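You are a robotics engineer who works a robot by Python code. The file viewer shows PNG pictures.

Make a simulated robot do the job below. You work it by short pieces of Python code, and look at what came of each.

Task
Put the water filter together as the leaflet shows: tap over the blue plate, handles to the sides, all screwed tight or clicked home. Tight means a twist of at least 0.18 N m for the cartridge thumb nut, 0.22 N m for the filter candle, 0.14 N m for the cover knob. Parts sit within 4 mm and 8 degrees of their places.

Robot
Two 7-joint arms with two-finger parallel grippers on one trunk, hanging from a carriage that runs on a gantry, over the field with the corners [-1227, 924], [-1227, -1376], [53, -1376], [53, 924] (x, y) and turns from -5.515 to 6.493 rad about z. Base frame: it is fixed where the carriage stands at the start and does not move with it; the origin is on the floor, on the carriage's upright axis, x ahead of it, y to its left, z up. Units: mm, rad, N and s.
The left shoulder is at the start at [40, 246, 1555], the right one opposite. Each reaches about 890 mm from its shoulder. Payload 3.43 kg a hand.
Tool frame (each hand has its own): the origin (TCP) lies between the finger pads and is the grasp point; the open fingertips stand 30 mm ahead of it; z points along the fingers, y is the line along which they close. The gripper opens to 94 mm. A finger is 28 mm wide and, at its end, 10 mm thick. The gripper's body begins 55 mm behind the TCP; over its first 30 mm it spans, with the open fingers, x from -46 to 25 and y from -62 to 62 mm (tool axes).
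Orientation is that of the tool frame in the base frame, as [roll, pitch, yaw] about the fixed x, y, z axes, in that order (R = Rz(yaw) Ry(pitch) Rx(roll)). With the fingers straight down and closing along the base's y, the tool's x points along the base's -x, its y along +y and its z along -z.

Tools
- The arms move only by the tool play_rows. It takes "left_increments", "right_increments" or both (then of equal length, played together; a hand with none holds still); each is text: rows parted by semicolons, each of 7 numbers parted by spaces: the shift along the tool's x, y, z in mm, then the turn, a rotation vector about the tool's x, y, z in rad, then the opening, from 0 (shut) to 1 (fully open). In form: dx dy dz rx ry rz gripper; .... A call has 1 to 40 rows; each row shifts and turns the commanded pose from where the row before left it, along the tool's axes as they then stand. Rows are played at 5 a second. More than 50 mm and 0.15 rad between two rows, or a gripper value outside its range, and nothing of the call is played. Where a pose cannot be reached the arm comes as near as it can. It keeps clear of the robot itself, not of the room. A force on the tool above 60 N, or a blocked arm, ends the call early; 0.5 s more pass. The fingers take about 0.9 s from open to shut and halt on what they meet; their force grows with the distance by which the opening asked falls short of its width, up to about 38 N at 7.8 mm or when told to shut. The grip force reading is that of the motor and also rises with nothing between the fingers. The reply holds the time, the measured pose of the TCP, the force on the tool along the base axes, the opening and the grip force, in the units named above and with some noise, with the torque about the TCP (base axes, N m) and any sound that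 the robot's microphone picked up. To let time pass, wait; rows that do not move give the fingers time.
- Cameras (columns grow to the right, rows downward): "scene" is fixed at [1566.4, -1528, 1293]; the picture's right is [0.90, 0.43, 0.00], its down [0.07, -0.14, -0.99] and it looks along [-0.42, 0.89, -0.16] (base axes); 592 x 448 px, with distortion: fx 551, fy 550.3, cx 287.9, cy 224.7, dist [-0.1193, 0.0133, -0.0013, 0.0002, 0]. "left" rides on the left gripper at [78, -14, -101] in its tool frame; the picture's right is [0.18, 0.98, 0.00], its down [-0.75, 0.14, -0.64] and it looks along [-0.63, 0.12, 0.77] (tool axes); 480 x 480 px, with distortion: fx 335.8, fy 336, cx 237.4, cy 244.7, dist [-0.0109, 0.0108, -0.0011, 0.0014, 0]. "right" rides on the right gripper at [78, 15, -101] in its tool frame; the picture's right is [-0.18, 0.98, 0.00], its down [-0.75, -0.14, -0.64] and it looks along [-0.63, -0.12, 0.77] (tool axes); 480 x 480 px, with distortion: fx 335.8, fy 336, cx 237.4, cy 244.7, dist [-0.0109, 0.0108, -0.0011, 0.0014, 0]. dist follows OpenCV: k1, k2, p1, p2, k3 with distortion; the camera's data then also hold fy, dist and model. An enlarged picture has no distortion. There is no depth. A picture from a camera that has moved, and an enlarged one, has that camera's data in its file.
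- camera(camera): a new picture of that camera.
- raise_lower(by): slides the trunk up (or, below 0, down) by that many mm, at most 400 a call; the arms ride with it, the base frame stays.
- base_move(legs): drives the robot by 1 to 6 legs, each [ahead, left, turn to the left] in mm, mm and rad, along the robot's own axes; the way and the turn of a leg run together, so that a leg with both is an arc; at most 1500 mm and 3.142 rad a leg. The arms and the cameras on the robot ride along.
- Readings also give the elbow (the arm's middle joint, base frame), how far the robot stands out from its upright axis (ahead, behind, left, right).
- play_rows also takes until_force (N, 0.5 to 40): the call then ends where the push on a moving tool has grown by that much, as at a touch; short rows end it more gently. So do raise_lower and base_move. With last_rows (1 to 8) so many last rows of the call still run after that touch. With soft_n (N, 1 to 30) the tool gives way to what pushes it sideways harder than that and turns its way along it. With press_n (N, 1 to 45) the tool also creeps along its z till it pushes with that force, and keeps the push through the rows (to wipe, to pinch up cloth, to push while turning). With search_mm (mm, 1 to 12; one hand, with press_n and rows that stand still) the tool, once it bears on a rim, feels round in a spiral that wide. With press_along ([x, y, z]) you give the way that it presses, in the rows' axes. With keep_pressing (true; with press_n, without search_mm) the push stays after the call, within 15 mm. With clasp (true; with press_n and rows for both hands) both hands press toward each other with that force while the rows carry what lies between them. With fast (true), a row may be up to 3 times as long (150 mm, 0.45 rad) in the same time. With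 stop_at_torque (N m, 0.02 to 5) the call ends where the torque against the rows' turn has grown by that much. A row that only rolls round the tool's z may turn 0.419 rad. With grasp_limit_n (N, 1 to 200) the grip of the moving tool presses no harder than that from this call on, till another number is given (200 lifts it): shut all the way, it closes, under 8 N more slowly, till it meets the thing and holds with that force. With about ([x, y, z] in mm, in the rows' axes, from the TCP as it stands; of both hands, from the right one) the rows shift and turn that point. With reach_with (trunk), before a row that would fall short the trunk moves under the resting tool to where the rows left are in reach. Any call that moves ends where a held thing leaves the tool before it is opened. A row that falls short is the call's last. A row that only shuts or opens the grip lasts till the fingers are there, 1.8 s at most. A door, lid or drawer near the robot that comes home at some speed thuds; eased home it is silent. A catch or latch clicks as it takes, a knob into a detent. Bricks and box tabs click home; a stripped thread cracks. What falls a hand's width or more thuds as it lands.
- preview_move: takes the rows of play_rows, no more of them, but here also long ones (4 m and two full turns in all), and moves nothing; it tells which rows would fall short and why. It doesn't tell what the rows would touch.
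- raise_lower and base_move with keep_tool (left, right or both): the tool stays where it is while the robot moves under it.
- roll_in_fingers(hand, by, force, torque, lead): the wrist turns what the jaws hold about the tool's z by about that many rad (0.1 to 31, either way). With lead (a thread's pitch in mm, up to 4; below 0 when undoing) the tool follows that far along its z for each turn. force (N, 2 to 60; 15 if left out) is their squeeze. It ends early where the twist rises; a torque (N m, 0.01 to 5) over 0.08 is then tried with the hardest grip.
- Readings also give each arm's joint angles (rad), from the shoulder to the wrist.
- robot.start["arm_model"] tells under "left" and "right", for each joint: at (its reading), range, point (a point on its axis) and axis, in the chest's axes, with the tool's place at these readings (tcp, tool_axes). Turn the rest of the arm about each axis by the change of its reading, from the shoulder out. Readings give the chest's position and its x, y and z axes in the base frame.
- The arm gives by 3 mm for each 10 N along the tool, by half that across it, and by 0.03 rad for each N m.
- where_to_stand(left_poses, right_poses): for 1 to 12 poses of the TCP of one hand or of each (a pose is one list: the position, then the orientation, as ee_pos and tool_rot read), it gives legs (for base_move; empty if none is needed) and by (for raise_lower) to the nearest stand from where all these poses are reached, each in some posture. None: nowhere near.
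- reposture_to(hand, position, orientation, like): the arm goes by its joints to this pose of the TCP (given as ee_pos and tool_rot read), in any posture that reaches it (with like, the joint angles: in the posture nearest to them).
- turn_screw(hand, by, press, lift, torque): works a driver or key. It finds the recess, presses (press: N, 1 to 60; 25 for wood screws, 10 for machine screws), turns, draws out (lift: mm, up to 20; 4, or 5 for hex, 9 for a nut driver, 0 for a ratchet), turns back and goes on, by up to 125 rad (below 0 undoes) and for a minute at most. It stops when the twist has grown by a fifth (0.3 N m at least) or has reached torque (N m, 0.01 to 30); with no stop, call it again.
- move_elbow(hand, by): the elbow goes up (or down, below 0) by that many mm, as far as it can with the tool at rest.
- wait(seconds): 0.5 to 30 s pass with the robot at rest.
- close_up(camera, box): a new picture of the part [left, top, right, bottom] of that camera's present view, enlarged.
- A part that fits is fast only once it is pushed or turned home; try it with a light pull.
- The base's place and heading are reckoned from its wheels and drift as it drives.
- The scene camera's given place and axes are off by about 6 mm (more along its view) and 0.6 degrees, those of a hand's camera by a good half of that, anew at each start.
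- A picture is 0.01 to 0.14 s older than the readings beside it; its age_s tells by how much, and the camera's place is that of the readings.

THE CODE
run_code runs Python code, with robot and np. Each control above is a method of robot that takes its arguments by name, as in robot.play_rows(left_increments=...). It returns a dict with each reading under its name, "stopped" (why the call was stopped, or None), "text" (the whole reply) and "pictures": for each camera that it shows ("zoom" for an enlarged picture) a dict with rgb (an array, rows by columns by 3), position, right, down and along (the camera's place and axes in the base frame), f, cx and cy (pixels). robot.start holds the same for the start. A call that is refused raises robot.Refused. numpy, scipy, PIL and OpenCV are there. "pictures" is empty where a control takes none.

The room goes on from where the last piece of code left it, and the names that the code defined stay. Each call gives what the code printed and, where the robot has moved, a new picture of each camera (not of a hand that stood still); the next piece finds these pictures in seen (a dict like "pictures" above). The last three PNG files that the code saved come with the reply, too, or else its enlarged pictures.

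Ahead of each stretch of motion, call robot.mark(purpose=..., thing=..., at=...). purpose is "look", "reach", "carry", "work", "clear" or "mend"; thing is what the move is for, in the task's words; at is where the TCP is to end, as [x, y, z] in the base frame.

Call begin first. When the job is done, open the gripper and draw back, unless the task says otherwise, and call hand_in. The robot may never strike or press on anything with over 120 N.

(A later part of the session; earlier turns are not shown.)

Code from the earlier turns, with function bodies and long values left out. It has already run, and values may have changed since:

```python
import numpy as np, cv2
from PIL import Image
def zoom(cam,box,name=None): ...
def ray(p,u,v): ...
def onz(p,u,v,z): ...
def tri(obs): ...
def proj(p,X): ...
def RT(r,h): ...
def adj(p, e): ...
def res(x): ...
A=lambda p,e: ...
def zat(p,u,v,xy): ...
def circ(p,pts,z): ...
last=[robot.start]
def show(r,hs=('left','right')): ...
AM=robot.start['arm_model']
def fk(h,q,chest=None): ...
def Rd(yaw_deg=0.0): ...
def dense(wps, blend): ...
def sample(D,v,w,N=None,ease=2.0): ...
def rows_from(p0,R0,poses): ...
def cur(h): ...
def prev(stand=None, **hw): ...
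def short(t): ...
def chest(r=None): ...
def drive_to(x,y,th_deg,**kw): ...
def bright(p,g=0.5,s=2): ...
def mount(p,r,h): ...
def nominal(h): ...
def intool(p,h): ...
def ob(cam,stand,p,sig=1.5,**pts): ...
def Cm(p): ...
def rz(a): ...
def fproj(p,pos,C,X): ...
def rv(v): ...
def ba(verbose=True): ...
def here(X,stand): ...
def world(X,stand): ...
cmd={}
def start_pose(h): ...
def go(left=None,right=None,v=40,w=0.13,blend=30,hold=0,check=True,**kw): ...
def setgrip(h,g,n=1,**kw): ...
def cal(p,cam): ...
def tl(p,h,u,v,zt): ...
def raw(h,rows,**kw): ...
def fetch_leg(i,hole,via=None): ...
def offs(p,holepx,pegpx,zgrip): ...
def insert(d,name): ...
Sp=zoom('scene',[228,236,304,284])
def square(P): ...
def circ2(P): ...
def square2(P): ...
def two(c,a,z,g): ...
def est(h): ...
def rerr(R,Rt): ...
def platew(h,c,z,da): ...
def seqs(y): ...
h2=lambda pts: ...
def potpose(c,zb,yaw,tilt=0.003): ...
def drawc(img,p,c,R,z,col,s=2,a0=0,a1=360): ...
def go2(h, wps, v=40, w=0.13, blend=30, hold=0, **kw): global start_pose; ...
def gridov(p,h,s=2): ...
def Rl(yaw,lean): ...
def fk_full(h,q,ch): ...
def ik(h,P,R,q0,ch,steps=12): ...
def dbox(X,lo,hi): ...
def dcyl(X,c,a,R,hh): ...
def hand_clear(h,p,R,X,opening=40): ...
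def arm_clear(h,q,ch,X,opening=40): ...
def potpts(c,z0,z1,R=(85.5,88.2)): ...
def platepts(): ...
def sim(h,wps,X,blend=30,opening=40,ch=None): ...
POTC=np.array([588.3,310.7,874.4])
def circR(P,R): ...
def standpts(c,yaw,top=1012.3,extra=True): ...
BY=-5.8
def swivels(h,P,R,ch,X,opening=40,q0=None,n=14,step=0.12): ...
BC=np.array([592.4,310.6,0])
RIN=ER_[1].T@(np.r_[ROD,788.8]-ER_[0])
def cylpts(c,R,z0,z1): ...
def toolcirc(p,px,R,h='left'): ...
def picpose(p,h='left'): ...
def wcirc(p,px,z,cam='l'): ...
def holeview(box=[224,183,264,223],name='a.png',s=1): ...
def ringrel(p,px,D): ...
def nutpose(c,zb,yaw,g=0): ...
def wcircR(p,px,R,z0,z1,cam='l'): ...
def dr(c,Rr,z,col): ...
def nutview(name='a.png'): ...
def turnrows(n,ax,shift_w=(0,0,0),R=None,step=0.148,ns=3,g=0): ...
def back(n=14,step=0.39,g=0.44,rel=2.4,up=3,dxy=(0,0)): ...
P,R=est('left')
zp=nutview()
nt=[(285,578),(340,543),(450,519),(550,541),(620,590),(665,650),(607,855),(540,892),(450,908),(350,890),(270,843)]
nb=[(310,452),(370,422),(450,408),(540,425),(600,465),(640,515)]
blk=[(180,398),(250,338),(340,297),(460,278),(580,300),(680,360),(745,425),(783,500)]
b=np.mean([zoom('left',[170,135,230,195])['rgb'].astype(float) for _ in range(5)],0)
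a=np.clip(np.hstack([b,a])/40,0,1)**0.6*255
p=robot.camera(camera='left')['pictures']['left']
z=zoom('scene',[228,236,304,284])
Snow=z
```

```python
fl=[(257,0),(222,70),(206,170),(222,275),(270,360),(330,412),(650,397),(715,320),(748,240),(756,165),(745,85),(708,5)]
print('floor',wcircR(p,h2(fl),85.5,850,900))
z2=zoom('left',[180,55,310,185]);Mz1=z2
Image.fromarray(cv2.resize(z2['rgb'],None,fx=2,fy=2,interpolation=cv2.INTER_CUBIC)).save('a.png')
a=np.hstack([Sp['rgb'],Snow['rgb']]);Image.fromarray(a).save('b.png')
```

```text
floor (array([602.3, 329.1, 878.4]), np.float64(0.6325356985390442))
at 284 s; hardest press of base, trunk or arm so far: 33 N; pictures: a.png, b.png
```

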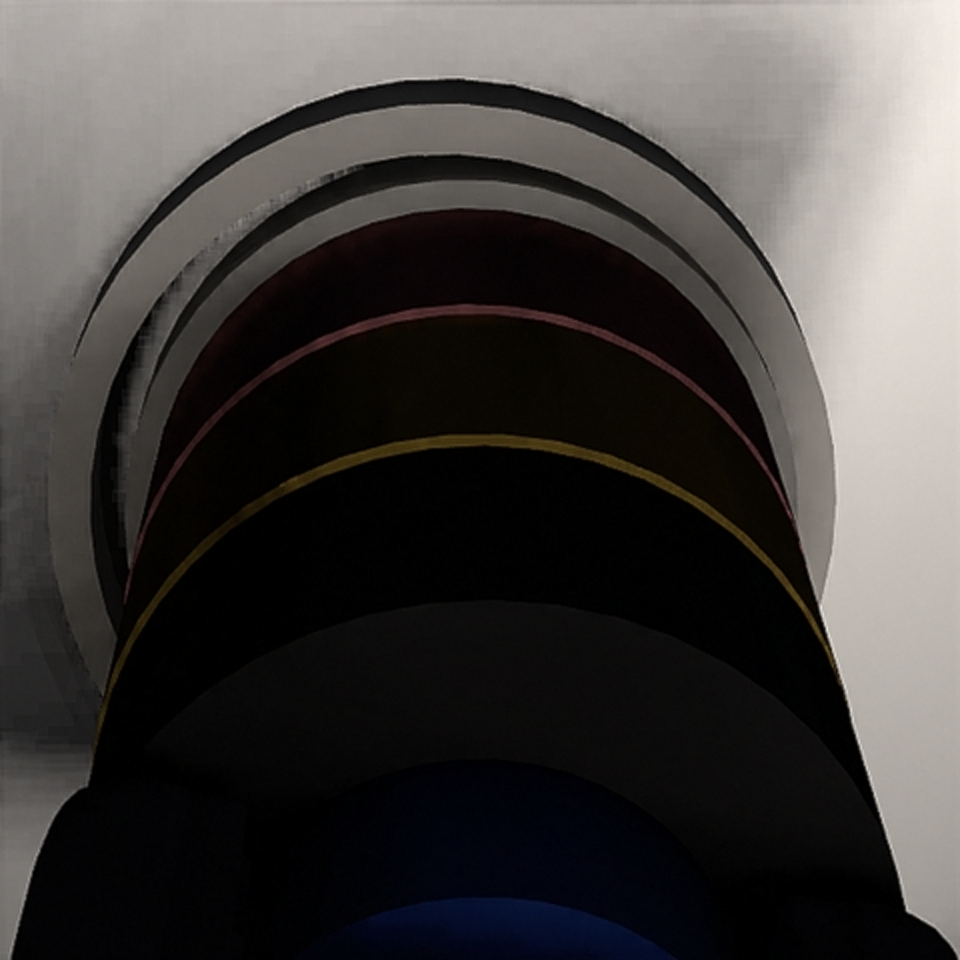

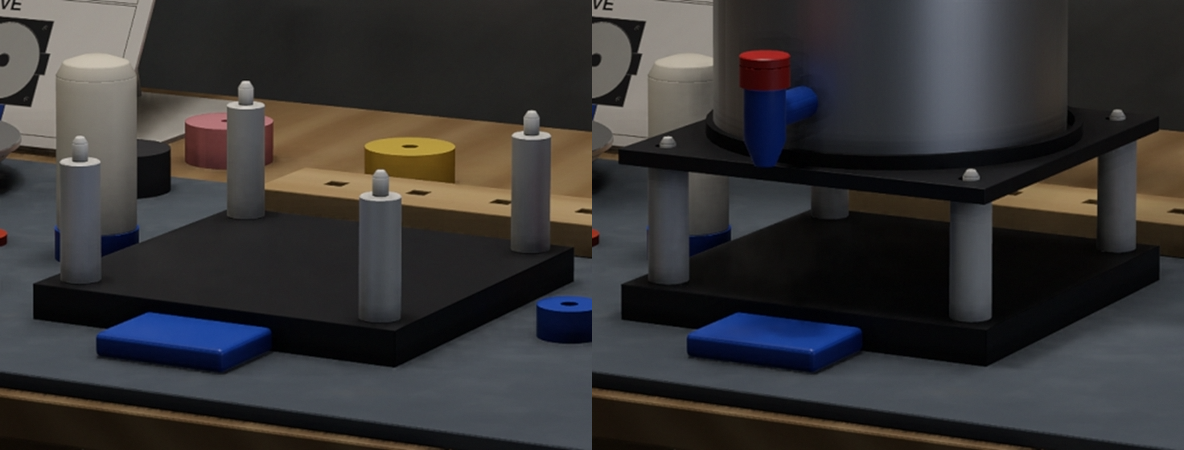

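```python
ro_=[(49,480),(73,357),(130,250),(250,148),(440,103),(600,135),(720,220),(800,340),(836,480),(825,590)]
ri_=[(91,490),(110,385),(170,285),(270,198),(440,155),(600,190),(700,262),(770,370),(797,480)]
ft=[(128,470),(150,385),(220,280),(330,205),(460,180),(600,215),(700,290),(775,400)]
pb=[(200,340),(260,275),(350,228),(465,209),(580,232),(680,295),(740,370)]
pt_=[(160,500),(230,405),(330,335),(470,305),(600,330),(700,395),(775,485)]
yt=[(115,665),(190,555),(300,475),(480,435),(640,470),(750,550),(825,645)]
bt=[(150,745),(250,665),(360,618),(490,600),(640,628),(760,700),(850,790)]
for z in (883,885,887): print(z,'ro',wcirc(z2,h2(ro_),z),'ri',wcirc(z2,h2(ri_),z),'ft',wcirc(z2,h2(ft),z))
for nm,px in (('pb',pb),('pt',pt_),('yt',yt),('bt',bt)): print(nm,wcircR(z2,h2(px),25.8,860,990))
print(RIN, BC, BY, POTC)
```

```text
883 ro (array([600.6, 329.4]), np.float64(33.61843992384268), np.float64(0.2606749547374889)) ri (array([600.4, 329.1]), np.float64(30.21468519903852), np.float64(0.11964517627719573)) ft (array([600., 328.]), np.float64(28.486282196756683), np.float64(0.3107542125137712))
885 ro (array([601.4, 329.3]), np.float64(33.29795781838173), np.float64(0.25818995963985714)) ri (array([601.1, 329.1]), np.float64(29.92665083604718), np.float64(0.11850460763939097)) ft (array([600.8, 328. ]), np.float64(28.2147245719628), np.float64(0.3077918155533119))
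887 ro (array([602.2, 329.2]), np.float64(32.977475712927024), np.float64(0.25570496454732705)) ri (array([601.9, 329. ]), np.float64(29.63861647305027), np.float64(0.11736403901266357)) ft (array([601.5, 327.9]), np.float64(27.94316694715656), np.float64(0.304829418587385))
pb (array([604.3, 327.6, 897.2]), np.float64(0.12795128803850986))
pt (array([601.8, 327.2, 912. ]), np.float64(0.19630477221263476))
yt (array([602.2, 327.4, 939.2]), np.float64(0.2521274600688663))
bt (array([600.2, 327.5, 959.7]), np.float64(0.27090227268351086))
[ 0.3  0.  92.5] [592.4 310.6   0. ] -5.8 [588.3 310.7 874.4]
at 284 s; hardest press of base, trunk or arm so far: 33 N; pictures: none, as the robot has not moved
```

```python
U0=zoom('scene',[344,224,412,280]);Image.fromarray(cv2.resize(np.array(bright(U0,0.7,1)),None,fx=2,fy=2,interpolation=cv2.INTER_CUBIC)).save('a.png')
z=zoom('scene',[200,205,256,240]);Image.fromarray(cv2.resize(np.array(bright(z,0.7,1)),None,fx=2,fy=2,interpolation=cv2.INTER_CUBIC)).save('b.png')
for j in AM['left']['joints'] if 'joints' in AM['left'] else AM['left'].items(): print(j)
```

```text
('at', [-0.09826, -0.06772, 0.55851, 1.89508, -0.02566, -1.77587, -0.53704])
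('range', [[-1.15192, 2.96706], [-0.40143, 2.56563], [-2.56563, 2.56563], [0.03491, 2.51327], [-1.46608, 1.46608], [-2.00713, 2.00713], [-3.00197, 3.00197]])
('point', [[40.0, 173.2, 0.0], [40.0, 246.2, 0.0], [30.1, 239.3, -100.9], [33.1, 239.8, -340.1], [272.9, 391.0, -313.1], [338.7, 430.1, -297.1], [338.7, 430.1, -352.1]])
('axis', [[0.0, -1.0, 0.0], [0.9952, 0.0, -0.098], [0.0978, 0.0677, 0.9929], [0.5329, -0.8461, 0.0052], [-0.175, -0.1042, 0.979], [0.5115, -0.8593, 0.0], [0.0, 0.0, 1.0]])
('slides', [False, False, False, False, False, False, False])
('tcp', [338.7, 430.1, -487.1])
('tool_axes', [[-1.0, 0.0001, 0.0], [0.0001, 1.0, 0.0], [0.0, 0.0, -1.0]])
at 284 s; hardest press of base, trunk or arm so far: 33 N; pictures: a.png, b.png
```

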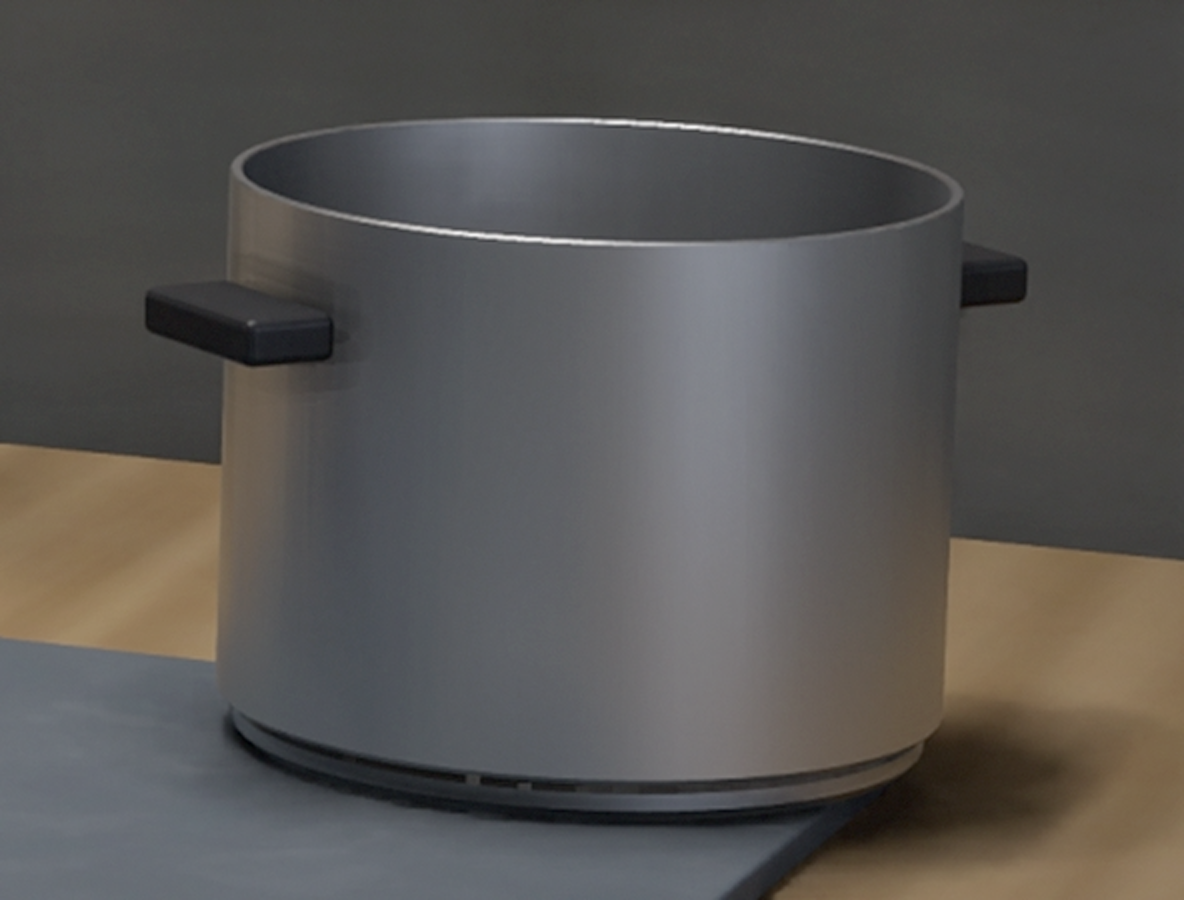

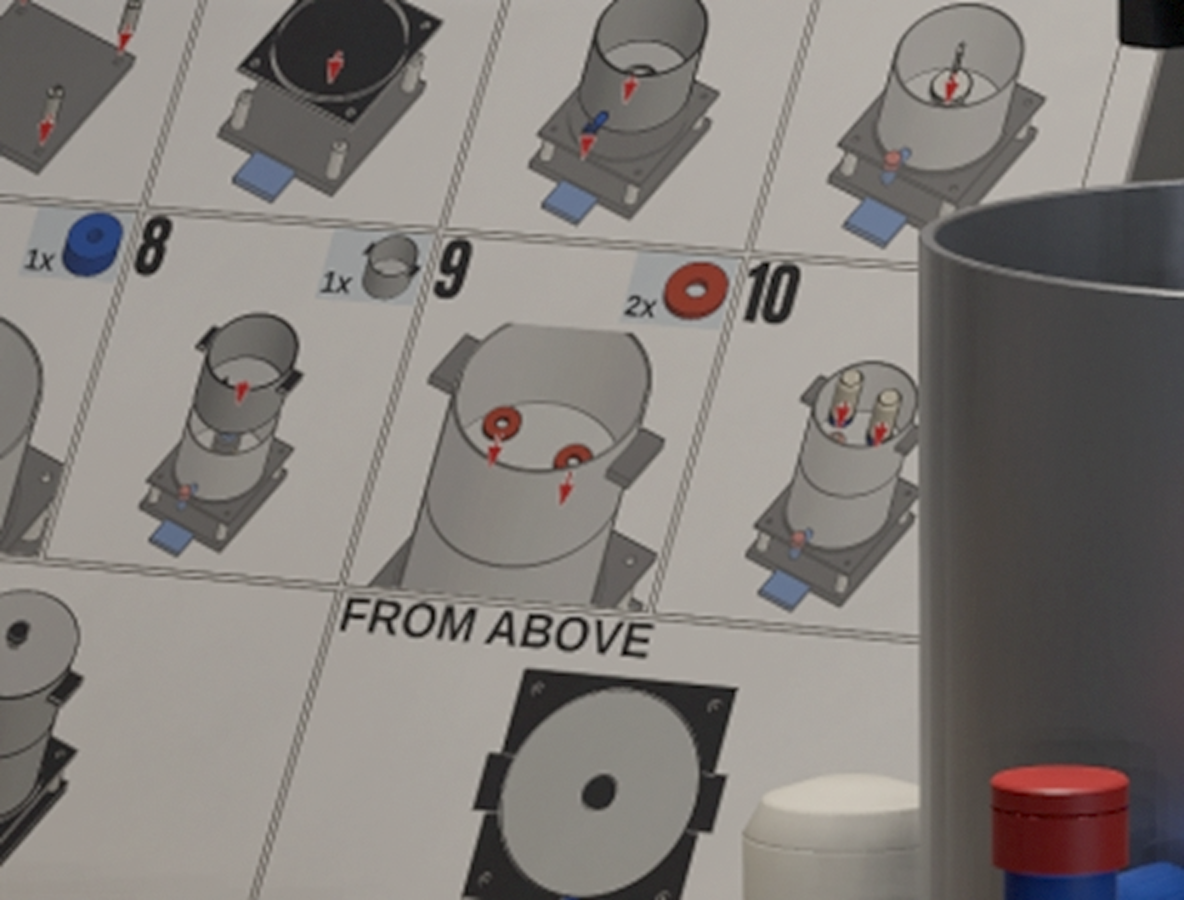

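```python
UP=np.array([990,520.])
LOW=np.vstack([potpts((600.5,327.5),875,1012.5)])
wps=[((601,328,1075),Rd(163),0.45),((760,425,1075),Rd(125),0.45),((895,515,1015),Rd(90),0.45)]
print(prev(None,left=wps))
c=chest();print(c)
for cz in (1404,1385,1370,1350):
    st_=np.array([c[0],c[1],cz,c[3]])
    print(cz,prev(st_,left=[((895,515,1015),Rd(90)),((902,520,960),Rd(90)),((902,520,909),Rd(90))]))
for cz in (1520,1560,1600):
    st_=np.array([c[0],c[1],cz,c[3]])
    print(cz,prev(st_,left=[((902,520,909+cz-1370),Rd(90)),((800,470,1170),Rd(75)),((540,391,1170),Rd(44)),((540,391,1128),Rd(44))]))
print(sim('left',wps,LOW))
```

```text
every row is in reach
[  50.3  276.7 1401.7   -1.1]
1404 left hand would fall short: row 3 (row 3: the arm is stretched; short by 5.0 mm and 0.0 rad; the last pose is in reach with the trunk moved by -50.0 mm; with reach_with the robot looks for a place from which the rows are in reach)
1385 every row is in reach
1370 every row is in reach
1350 every row is in reach
1520 every row is in reach
1560 every row is in reach
1600 every row is in reach
{'fore': (235.4, [601.0, 329.0, 1001.0]), 'elbow': (337.5, [895.0, 515.0, 1015.0]), 'j5': (212.5, [601.0, 329.0, 1001.0]), 'j6': (142.0, [601.0, 329.0, 1001.0]), 'body': (53.0, [601.0, 329.0, 1001.0]), 'cam': (79.9, [601.0, 329.0, 1001.0]), 'fing': (32.5, [663.0, 366.0, 1075.0])}
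at 284 s; hardest press of base, trunk or arm so far: 33 N; pictures: scene
```

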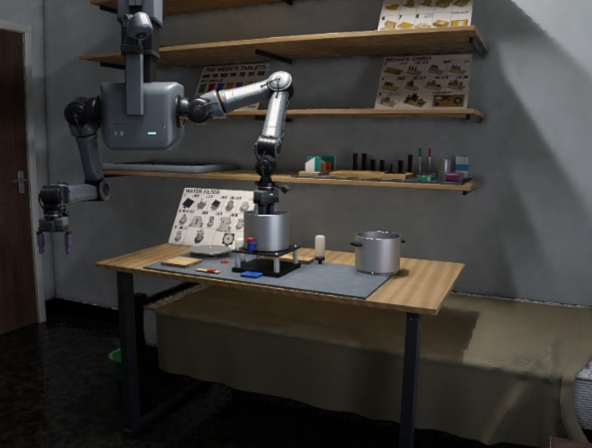

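```python
robot.mark(purpose='clear',thing='cartridge thumb nut',at=[601,328,1075])
r=setgrip('left',0.45)
robot.mark(purpose='reach',thing='upper pot',at=[895,515,1015])
r=go(left=wps,v=35,blend=40)
Na0=robot.camera(camera='left')['pictures']['left'];Image.fromarray(np.array(bright(Na0,0.7,2))).save('a.png')
```

```text
t 284.4 stopped: None
left pos [600.6, 327.5, 995.7] rot [3.14, 0.001, -0.296] F [-0.7, -0.1, 0.4] T [0.02, 0.02, 0.0] open 42.5 grip 0.0
   q [0.072, 1.937, -1.021, 2.161, -0.583, -0.12, -0.442] elbow [587.7, 483.5, 1500.4]
  | left joints allow a turn about the tool's z of: [2.618, -3.491]
  | hardest press of base, trunk or arm so far: 33 N
rows 15
t 287.9 stopped: None
left pos [894.3, 517.4, 1015.1] rot [3.14, -0.001, -1.567] F [-0.1, 0.2, -0.3] T [-0.01, 0.0, -0.01] open 42.5 grip 0.1
   q [-0.744, 1.752, -0.599, 0.862, -0.325, 0.822, -2.108] elbow [612.3, 454.7, 1417.4]
  | left joints allow a turn about the tool's z of: [1.571, -5.585]
  | hardest press of base, trunk or arm so far: 33 N
at 288 s; hardest press of base, trunk or arm so far: 33 N; pictures: scene, left, a.png
```

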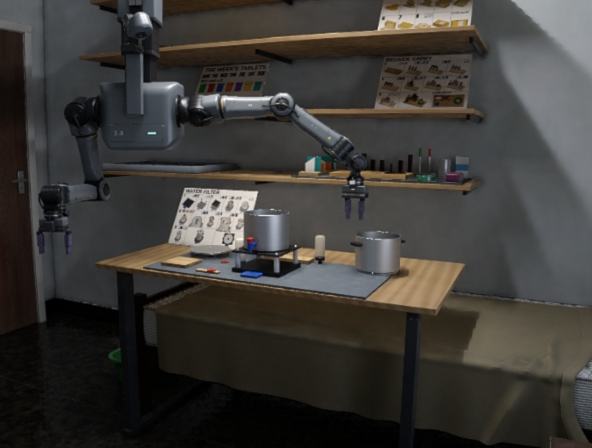

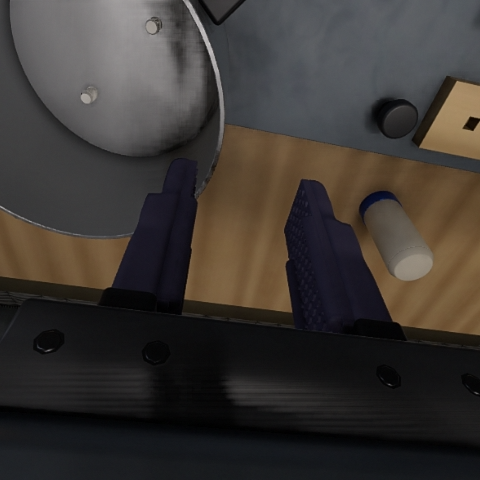

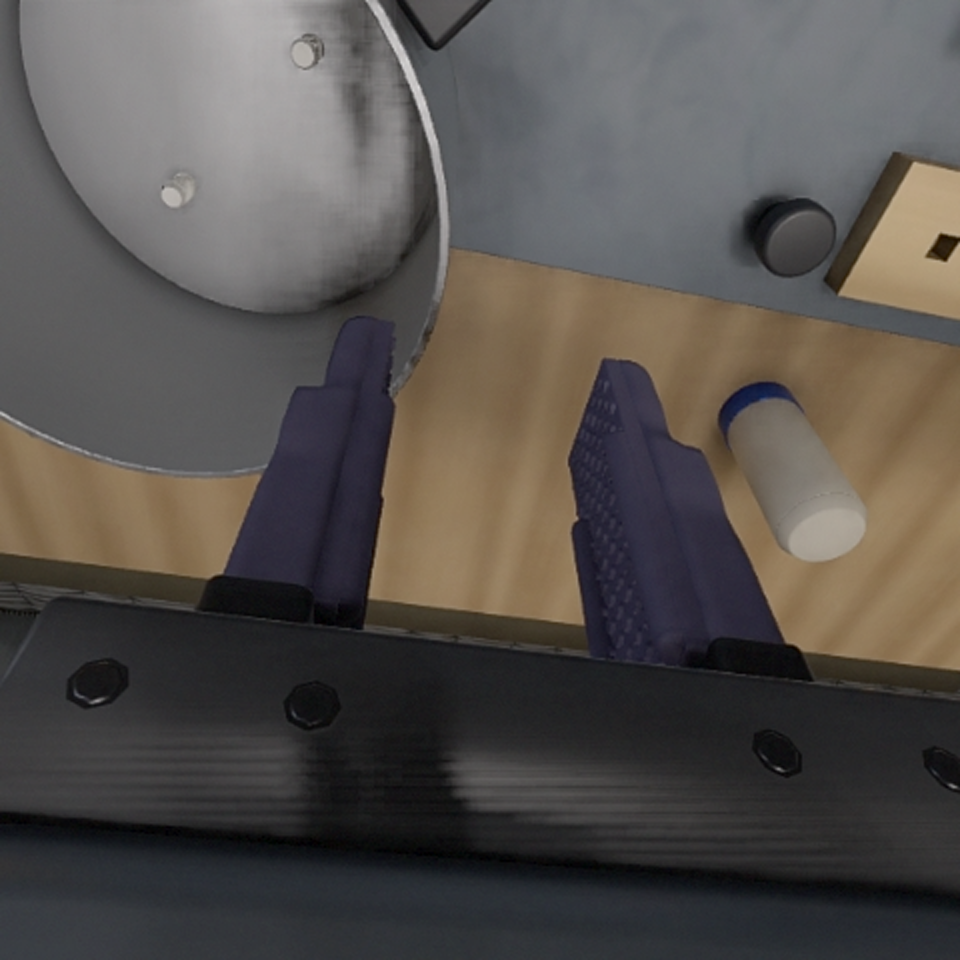

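```python
Na1=zoom('left',[0,0,250,250]);Image.fromarray(np.array(bright(Na1,0.8,2))).save('a.png')
Na2=zoom('left',[70,5,175,110]);Image.fromarray(np.array(bright(Na2,0.8,2))).save('b.png')
Na3=zoom('left',[290,90,490-10,280]);Image.fromarray(np.array(bright(Na3,0.8,2))).save('c.png')
```

```text
at 288 s; hardest press of base, trunk or arm so far: 33 N; pictures: a.png, b.png, c.png
```

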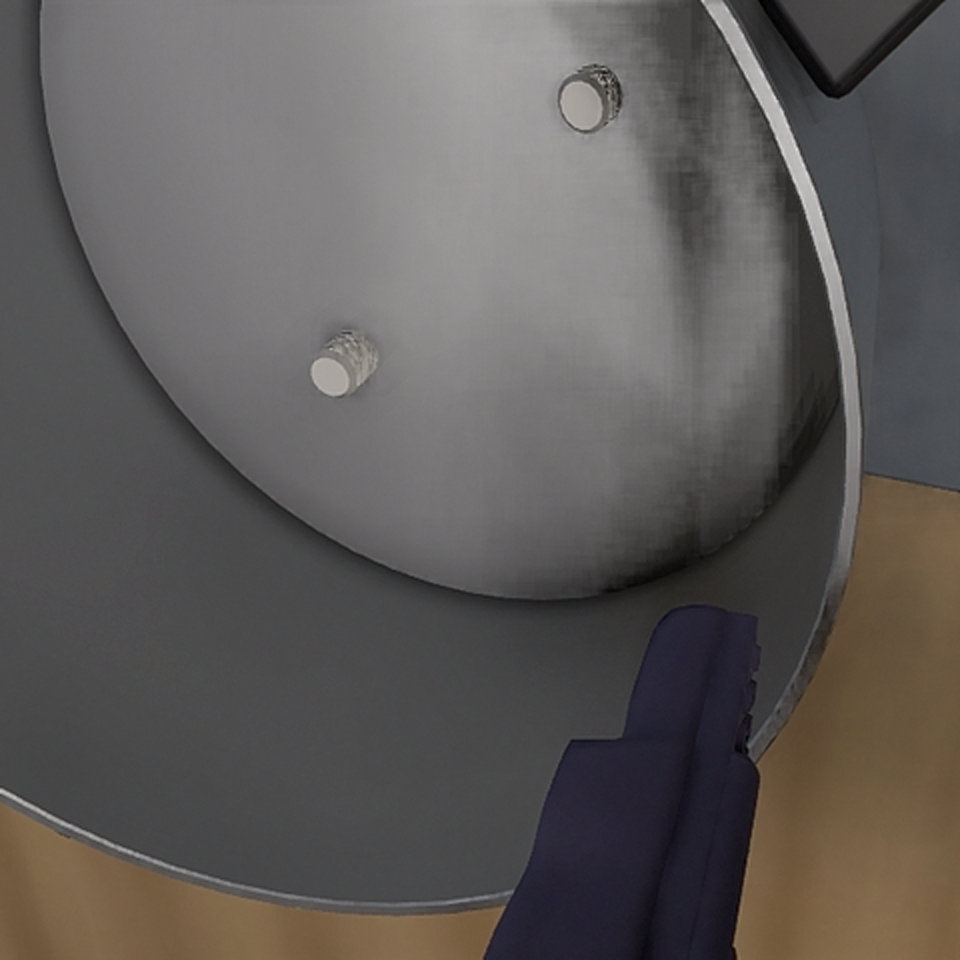

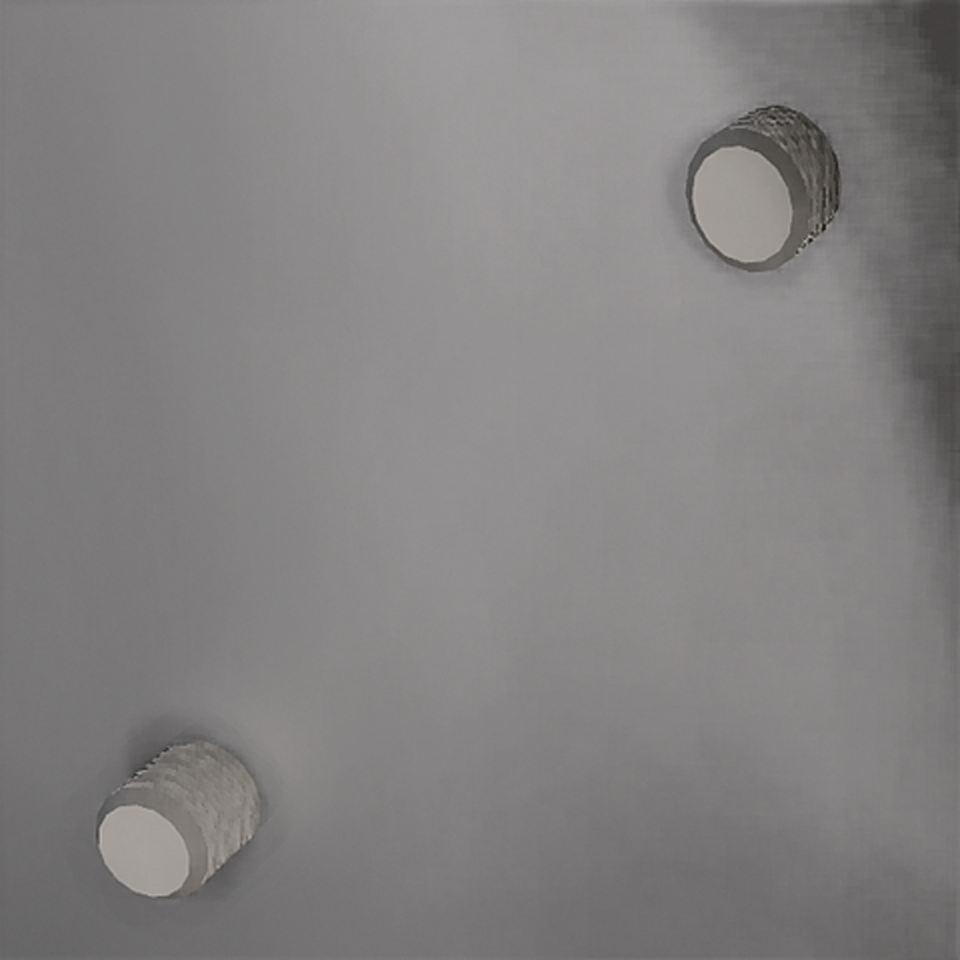

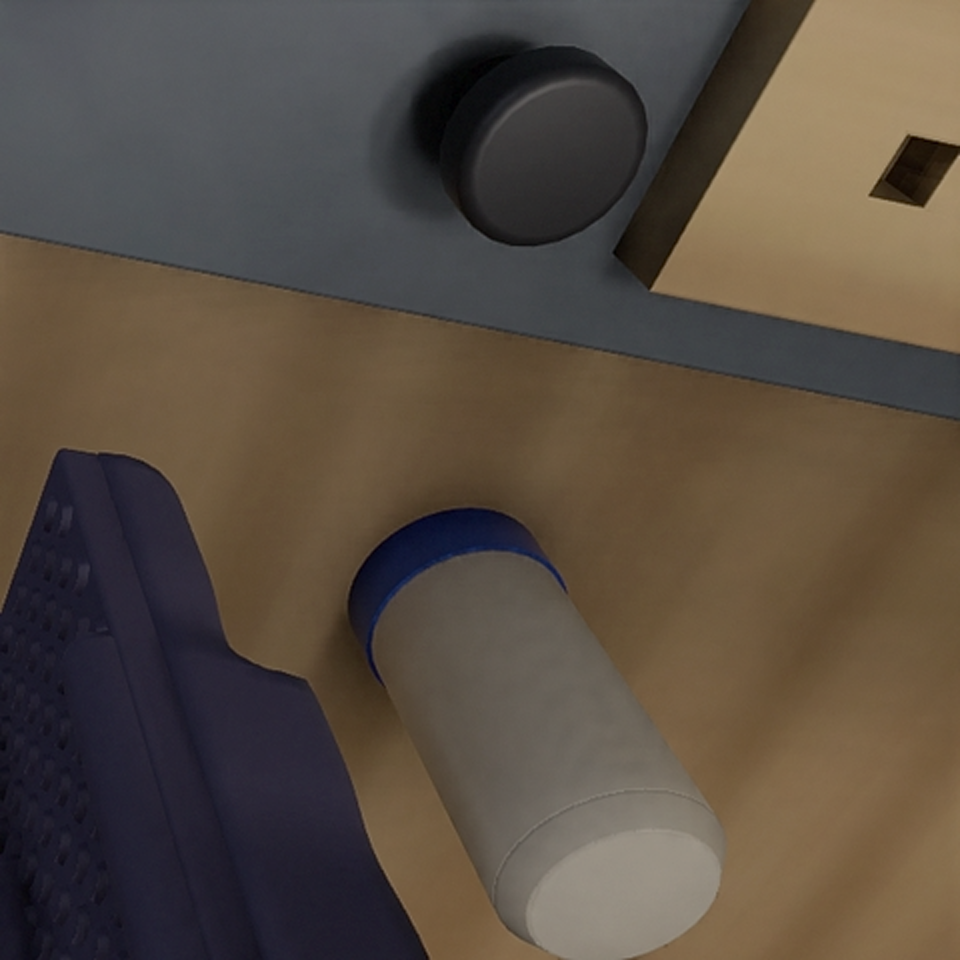

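```python
rim_o=[(722,0),(775,95),(820,200),(850,320),(863,440),(853,560),(822,655),(775,740),(505,906),(370,913),(220,891),(100,848),(0,799)]
rim_i=[(700,0),(755,100),(803,210),(834,325),(847,440),(838,555),(808,650),(755,738),(510,893),(370,902),(220,881),(100,838),(0,788)]
flo=[(41,10),(44,120),(75,240),(140,360),(230,465),(350,550),(480,595),(560,600),(680,572),(770,505),(835,410)]
for z in (924,928,932): print(z,'ro',wcirc(Na1,h2(rim_o),z),'ri',wcirc(Na1,h2(rim_i),z))
print('ro',wcircR(Na1,h2(rim_o),88,900,960),'floor',wcircR(Na1,h2(flo),85.5,760,860))
for z in (795,800,803): print(z,'floor',wcirc(Na1,h2(flo),z))
q=cal(Na2,'l')
for z in (810,814,818):
    s1=onz(q,*h2([(742,204)])[0],z);s2=onz(q,*h2([(144,850)])[0],z);d=s2-s1
    print(z,s1,s2,(s1+s2)/2,np.linalg.norm(d),np.degrees(np.arctan2(d[1],d[0])))
print('top flat',wcirc(Na2,h2([(692,195),(735,146),(793,212),(750,262)]),814),wcirc(Na2,h2([(99,843),(135,805),(190,862),(155,897)]),814))
print('chamf',wcirc(Na2,h2([(686,195),(735,127),(808,210),(757,271)]),812.5))
print('base',wcirc(Na2,h2([(735,124),(775,105),(820,130),(840,185),(825,230)]),800),wcirc(Na2,h2([(160,752),(200,741),(245,765),(261,810),(250,843)]),800))
q=cal(Na1,'l');hp=[onz(q,*h2([u])[0],905) for u in [(835,90),(762,0),(935,0)]];print(hp,np.degrees(np.arctan2(*(hp[1]-hp[0])[[1,0]])),np.degrees(np.arctan2(*(hp[2]-hp[0])[[1,0]])))
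ct=[(527,915),(555,868),(610,836),(665,829),(710,848),(720,880),(690,928),(640,955),(570,957),(538,940)]
cs=[(494,895),(520,845),(570,807),(640,789),(700,800),(724,840)]
cb=[(362,648),(349,600),(380,545),(440,512),(490,509),(530,532)]
cbt=[(380,678),(369,645),(390,595),(440,560),(500,549),(545,565),(566,590)]
for z in (886,890):print('ctop',z,wcirc(Na3,h2(ct),z))
for z in (878,882):print('cshoulder',z,wcirc(Na3,h2(cs),z))
for z in (782,785):print('cbot',z,wcirc(Na3,h2(cb),z))
for z in (794,798):print('cbt',z,wcirc(Na3,h2(cbt),z))
kt=[(463,190),(480,130),(530,85),(590,72),(635,100),(646,140),(625,195),(570,238),(515,245),(475,222)]
for z in (811,815):print('knob',z,wcirc(Na3,h2(kt),z))
```

```text
924 ro (array([994.5, 519.1]), np.float64(89.3952964508652), np.float64(0.3392032505397822)) ri (array([994.8, 518.8]), np.float64(87.1456858574449), np.float64(0.43174178485682546))
928 ro (array([992.8, 517.4]), np.float64(87.49028445542794), np.float64(0.33197483599334987)) ri (array([993. , 517.1]), np.float64(85.2886130191653), np.float64(0.42254137598318664))
932 ro (array([991. , 515.7]), np.float64(85.58527246000467), np.float64(0.3247464214549183)) ri (array([991.2, 515.4]), np.float64(83.4315401808884), np.float64(0.4133409671080983))
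ro (array([993.2, 517.8, 926.9]), np.float64(0.33390891057059946)) floor (array([993.8, 517. , 802.2]), np.float64(0.5473799213411041))
795 floor (array([995.7, 518.8]), np.float64(87.48458492665365), np.float64(0.5600854411213732))
800 floor (array([994.4, 517.5]), np.float64(86.1034186506335), np.float64(0.5512430705074678))
803 floor (array([993.6, 516.8]), np.float64(85.27471888502187), np.float64(0.5459376481388745))
810 [969.3 488.2 810. ] [1023.5  551.1  810. ] [996.4 519.6 810. ] 82.9749303126625 49.196331824209054
814 [968.5 487.6 814. ] [1022.   549.6  814. ] [995.3 518.6 814. ] 81.87485177164204 49.19633182420902
818 [967.7 487.  818. ] [1020.5  548.1  818. ] [994.1 517.5 818. ] 80.7747732306216 49.196331824209096
top flat (array([968.5, 487.6]), np.float64(4.07668486360328), np.float64(0.034165527607107116)) (array([1022. ,  549.7]), np.float64(4.094581363551131), np.float64(0.008310217120836683))
chamf (array([968.4, 487.5]), np.float64(5.017895268241106), np.float64(0.01918072009303451))
base (array([967.9, 487.2]), np.float64(5.032927454196916), np.float64(0.04158118844463754)) (array([1020.8,  548.5]), np.float64(5.199160538343898), np.float64(0.1411724103299159))
[array([917.3, 464.8, 905. ]), array([928.1, 456.8, 905. ]), array([905.9, 452.6, 905. ])] -36.38994162423259 -132.9289942501274
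ctop 886 (array([710.4, 622. ]), np.float64(16.803719514293398), np.float64(0.3776388346460884))
ctop 890 (array([713.9, 618.7]), np.float64(16.505920458313746), np.float64(0.3709462396744989))
cshoulder 878 (array([709.3, 623. ]), np.float64(20.50475042396958), np.float64(0.4373144039056065))
cshoulder 882 (array([712.8, 619.8]), np.float64(20.153800148215566), np.float64(0.42982952320701884))
cbot 782 (array([709.3, 623.5]), np.float64(22.067085990180853), np.float64(0.2621628385965238))
cbot 785 (array([711.1, 621.9]), np.float64(21.866296914668542), np.float64(0.2597774110850324))
cbt 794 (array([707.1, 625.5]), np.float64(21.571376572985518), np.float64(0.35610890568825226))
cbt 798 (array([709.7, 623.2]), np.float64(21.299786964169968), np.float64(0.3516253958802764))
knob 811 (array([748.9, 519.3]), np.float64(15.489901251444659), np.float64(0.29857188065895635))
knob 815 (array([751.1, 518.3]), np.float64(15.283853774125966), np.float64(0.29460026186450783))
at 288 s; hardest press of base, trunk or arm so far: 33 N; pictures: none, as the robot has not moved
```

```python
UP=np.array([993.2,517.6])
gpU=np.array([UP[0]-86.8,UP[1],908.5])
robot.mark(purpose='reach',thing='upper pot',at=list(map(float,gpU)))
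r=robot.raise_lower(by=-40);show(r,('left',));cmd.pop('left',None)
r=go(left=[(gpU+[0,0,40],Rd(90),0.35),(gpU,Rd(90),0.25)],v=25,blend=15)
P,R=est('left');print(P,rerr(R,Rd(90)))
Nb0=zoom('left',[0,0,480,480]);Image.fromarray(np.array(bright(Nb0,0.7,2))).save('a.png')
```

```text
t 288.9 stopped: None
left pos [893.6, 517.0, 974.9] rot [3.141, 0.001, -1.565] F [-0.1, 0.2, 1.3] T [-0.01, 0.0, -0.01] open 42.5 grip 0.0
   q [-0.74, 1.747, -0.586, 0.86, -0.346, 0.815, -2.124] elbow [611.6, 455.1, 1379.3]
  | hardest press of base, trunk or arm so far: 33 N
Traceback (most recent call last):
  File "code154", line 5, in <module>
    r=go(left=[(gpU+[0,0,40],Rd(90),0.35),(gpU,Rd(90),0.25)],v=25,blend=15)
  File "code21", line 22, in go
    if 'every row' not in t: raise RuntimeError(t)
                             ^^^^^^^^^^^^^^^^^^^^^
RuntimeError: left hand would fall short: row 2, 3, 4, 5 (row 2: joint 1 at its end (1 is at the shoulder); short by 3.0 mm and 0.0 rad; another posture of the arm reaches the last pose; with reach_with the robot looks for a place from which the rows are in reach)
at 289 s; hardest press of base, trunk or arm so far: 33 N; pictures: scene, right, left
```

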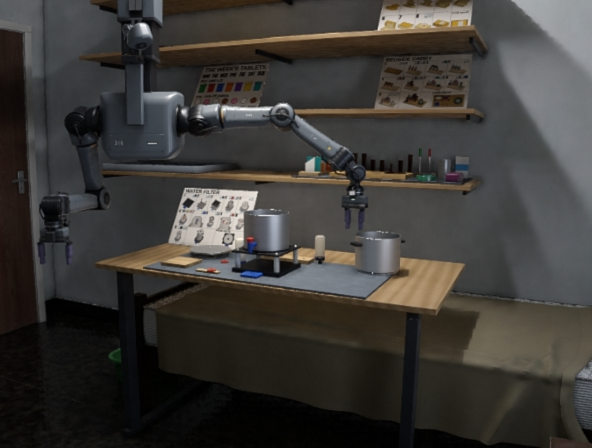

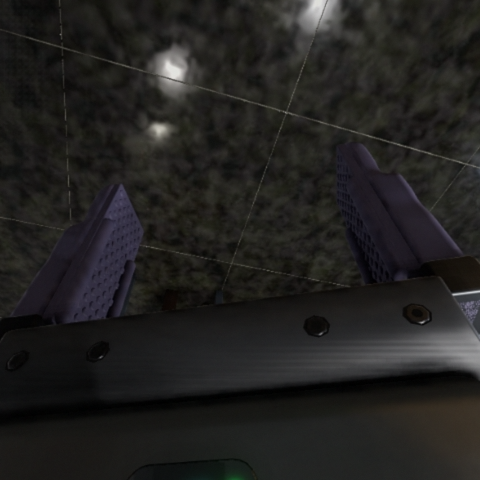

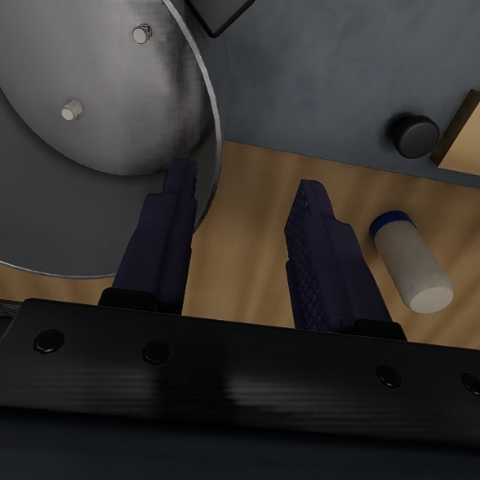

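```python
r=go(left=[([gpU[0],gpU[1],974],Rd(90),0.3)],v=10)
P,R=est('left');print(P,rerr(R,Rd(90)))
Nb0=zoom('left',[0,0,300,300]);Image.fromarray(np.array(bright(Nb0,0.7,2))).save('a.png')
```

```text
rows 4
t 290.1 stopped: None
left pos [907.4, 518.4, 974.2] rot [3.137, 0.001, -1.576] F [-0.1, 0.2, -0.9] T [-0.02, 0.03, -0.01] open 28.7 grip 0.1
   q [-1.066, 1.749, -0.342, 0.756, -0.248, 0.888, -2.054] elbow [613.9, 445.3, 1363.3]
  | left joints allow a turn about the tool's z of: [1.396, -5.236]
  | hardest press of base, trunk or arm so far: 33 N
[906.4 518.2 974. ] [-0.0003, 0.0036, -0.0035]
at 290 s; hardest press of base, trunk or arm so far: 33 N; pictures: scene, left, a.png
```

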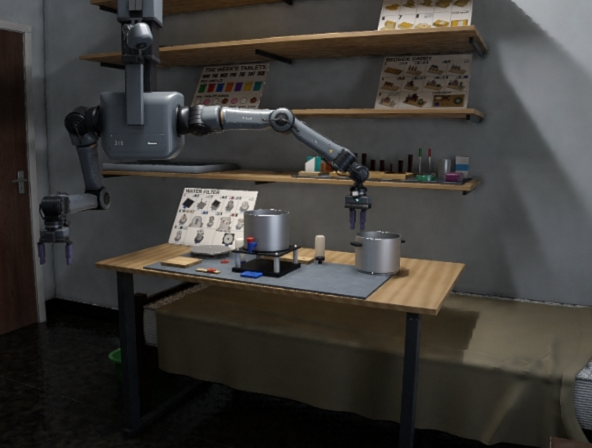

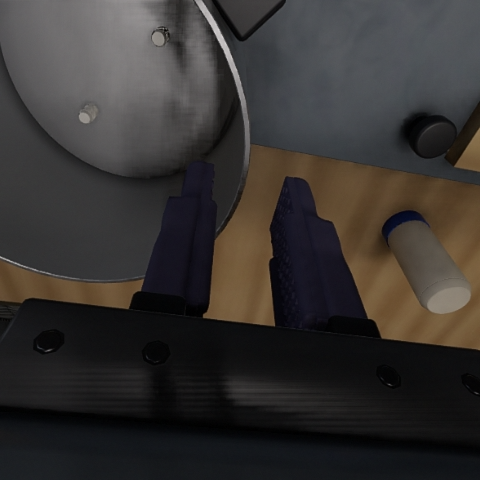

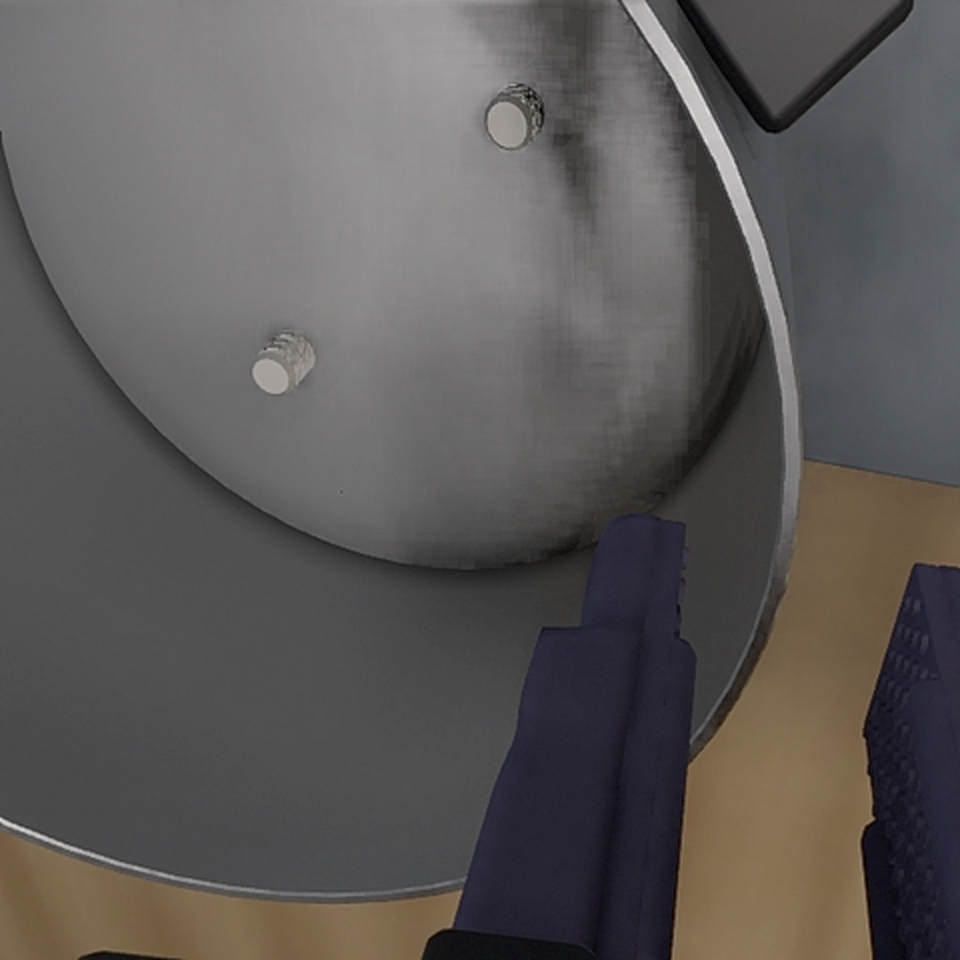

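```python
rim_o=[(645,0),(700,90),(750,195),(785,310),(803,450),(790,580),(755,680),(700,752),(460,891),(320,904),(170,889),(60,856),(0,828)]
print(wcircR(Nb0,h2(rim_o),88,900,960),wcirc(Nb0,h2(rim_o),927),toolcirc(Nb0,h2(rim_o),88))
q=cal(Nb0,'l');q2=cal(Na2,'l')
for a_,b_ in (((508,124),(742,204)),((271,376),(144,850))):
    print(onz(q,*h2([a_])[0],817),onz(q2,*h2([b_])[0],817))
hp=[onz(q,*h2([u])[0],905) for u in [(775,122),(688,0),(908,0)]];print(hp,np.degrees(np.arctan2(*(hp[1]-hp[0])[[1,0]])),np.degrees(np.arctan2(*(hp[2]-hp[0])[[1,0]])))
c=chest();c2=c.copy();c2[2]-=66
print(arm_clear('left',last[0]['left_joint angles'],c2,LOW))
print(last[0]['right_ee_pos'],last[0]['right_elbow'])
```

```text
(array([991.9, 517.2, 928.3]), np.float64(0.7095825864304288)) (array([992.5, 517.9]), np.float64(88.8111995882265), np.float64(0.7161236444280377)) (array([  0.9, -86.8,  44.8]), np.float64(0.7169469268907847))
[966.6 486.6 817. ] [967.9 487.1 817. ]
[1019.8  548.4  817. ] [1020.9  548.5  817. ]
[array([916.2, 463.9, 905. ]), array([929.5, 452.9, 905. ]), array([902.3, 447.9, 905. ])] -39.6421370865531 -131.1040707930773
{'fore': 186.7, 'elbow': 217.3, 'j5': 197.4, 'j6': 243.5, 'body': 218.9, 'cam': 234.8, 'fing': 235.4}
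[-53.9, -118.5, 861.6] [-163.8, 221.3, 1034.7]
at 290 s; hardest press of base, trunk or arm so far: 33 N; pictures: none, as the robot has not moved
```

```python
r=robot.raise_lower(by=-65);show(r,('left',))
r=setgrip('left',0)
EU=est('left');print(EU[0],rerr(EU[1],Rd(90)))
Nc0=zoom('left',[0,0,300,300]);Image.fromarray(np.array(bright(Nc0,0.7,2))).save('a.png')
```

```text
t 291.5 stopped: None
left pos [906.7, 518.9, 909.0] rot [3.139, -0.001, -1.576] F [-0.4, -0.5, 0.0] T [-0.03, 0.03, -0.03] open 28.7 grip 0.0
   q [-1.058, 1.745, -0.339, 0.757, -0.265, 0.885, -2.07] elbow [614.1, 447.9, 1300.6]
  | hardest press of base, trunk or arm so far: 33 N
t 292.2 stopped: None
left pos [906.6, 518.8, 909.0] rot [-3.14, 0.0, -1.575] F [-0.1, -1.5, 0.1] T [0.06, 0.01, -0.08] open 6.1 grip 38.1
   q [-1.056, 1.745, -0.34, 0.757, -0.267, 0.883, -2.072] elbow [614.8, 444.9, 1299.3]
  | left joints allow a turn about the tool's z of: [1.396, -5.236]
  | hardest press of base, trunk or arm so far: 33 N
[906.4 519.3 908.6] [-0.0002, 0.0003, -0.0053]
at 292 s; hardest press of base, trunk or arm so far: 33 N; pictures: scene, right, left, a.png
```

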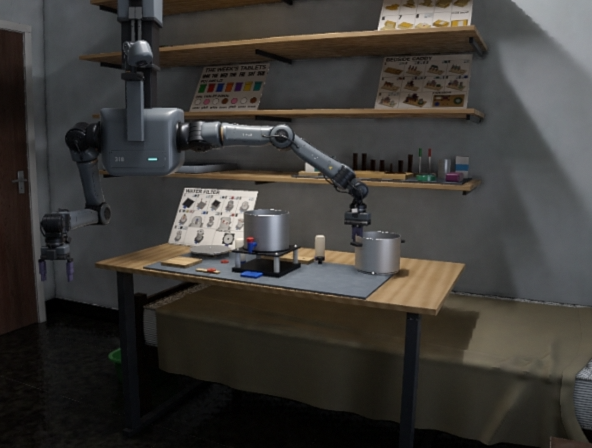

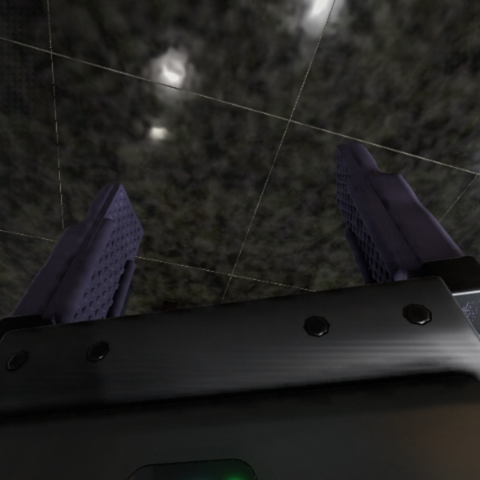

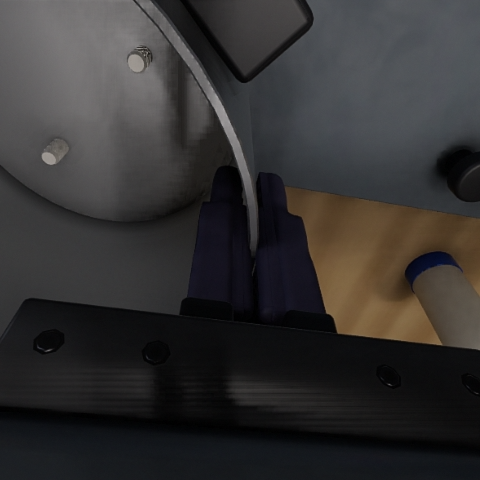

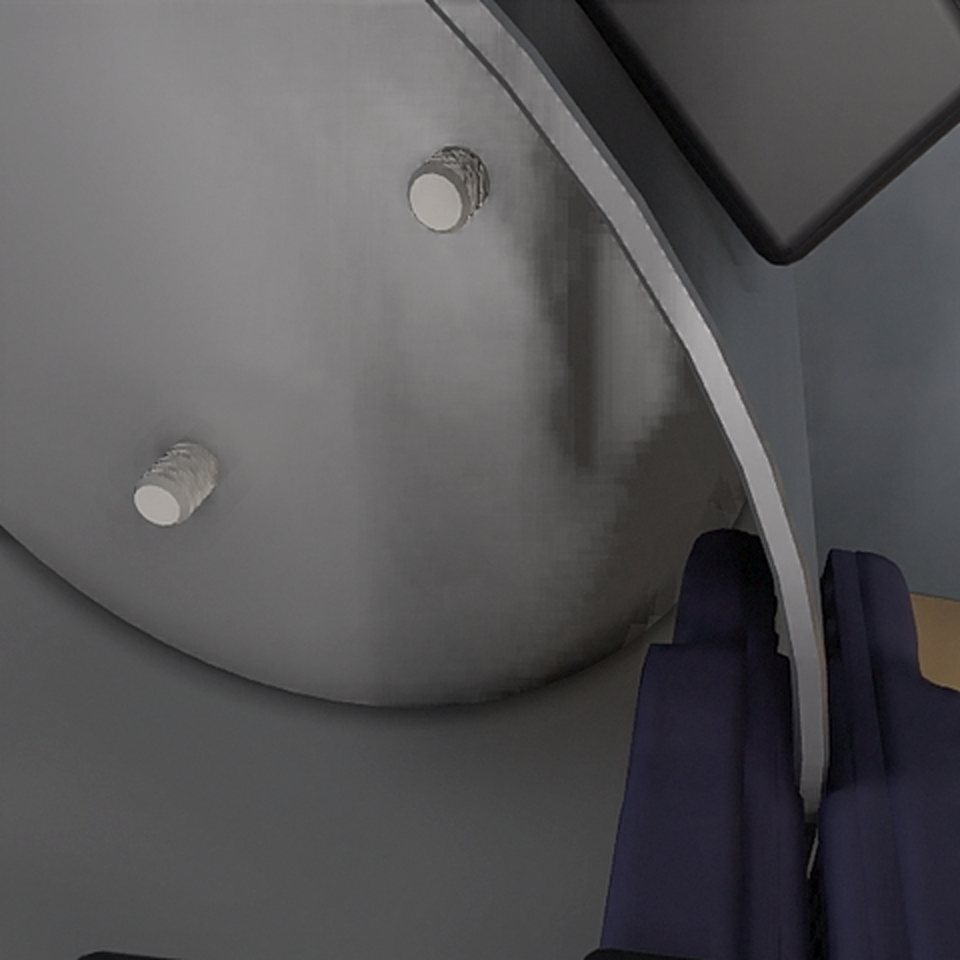

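```python
robot.mark(purpose='carry',thing='upper pot',at=[906,519,1160])
r=robot.raise_lower(by=250);show(r,('left',));cmd.pop('left',None)
P,R=est('left');print(P,rerr(R,Rd(90)))
Nc1=zoom('left',[0,0,300,300]);Image.fromarray(np.array(bright(Nc1,0.7,2))).save('a.png')
```

```text
t 295.9 stopped: None
left pos [904.1, 517.8, 1158.4] rot [3.138, -0.002, -1.574] F [0.1, -0.5, -4.7] T [0.0, 0.36, 0.01] open 6.1 grip 37.7
   q [-0.967, 1.744, -0.393, 0.775, -0.321, 0.874, -2.115] elbow [613.8, 447.7, 1549.4]
  | hardest press of base, trunk or arm so far: 33 N
[ 903.7  518.  1158.4] [-0.0012, 0.0046, -0.0031]
at 296 s; hardest press of base, trunk or arm so far: 33 N; pictures: scene, right, left, a.png
```

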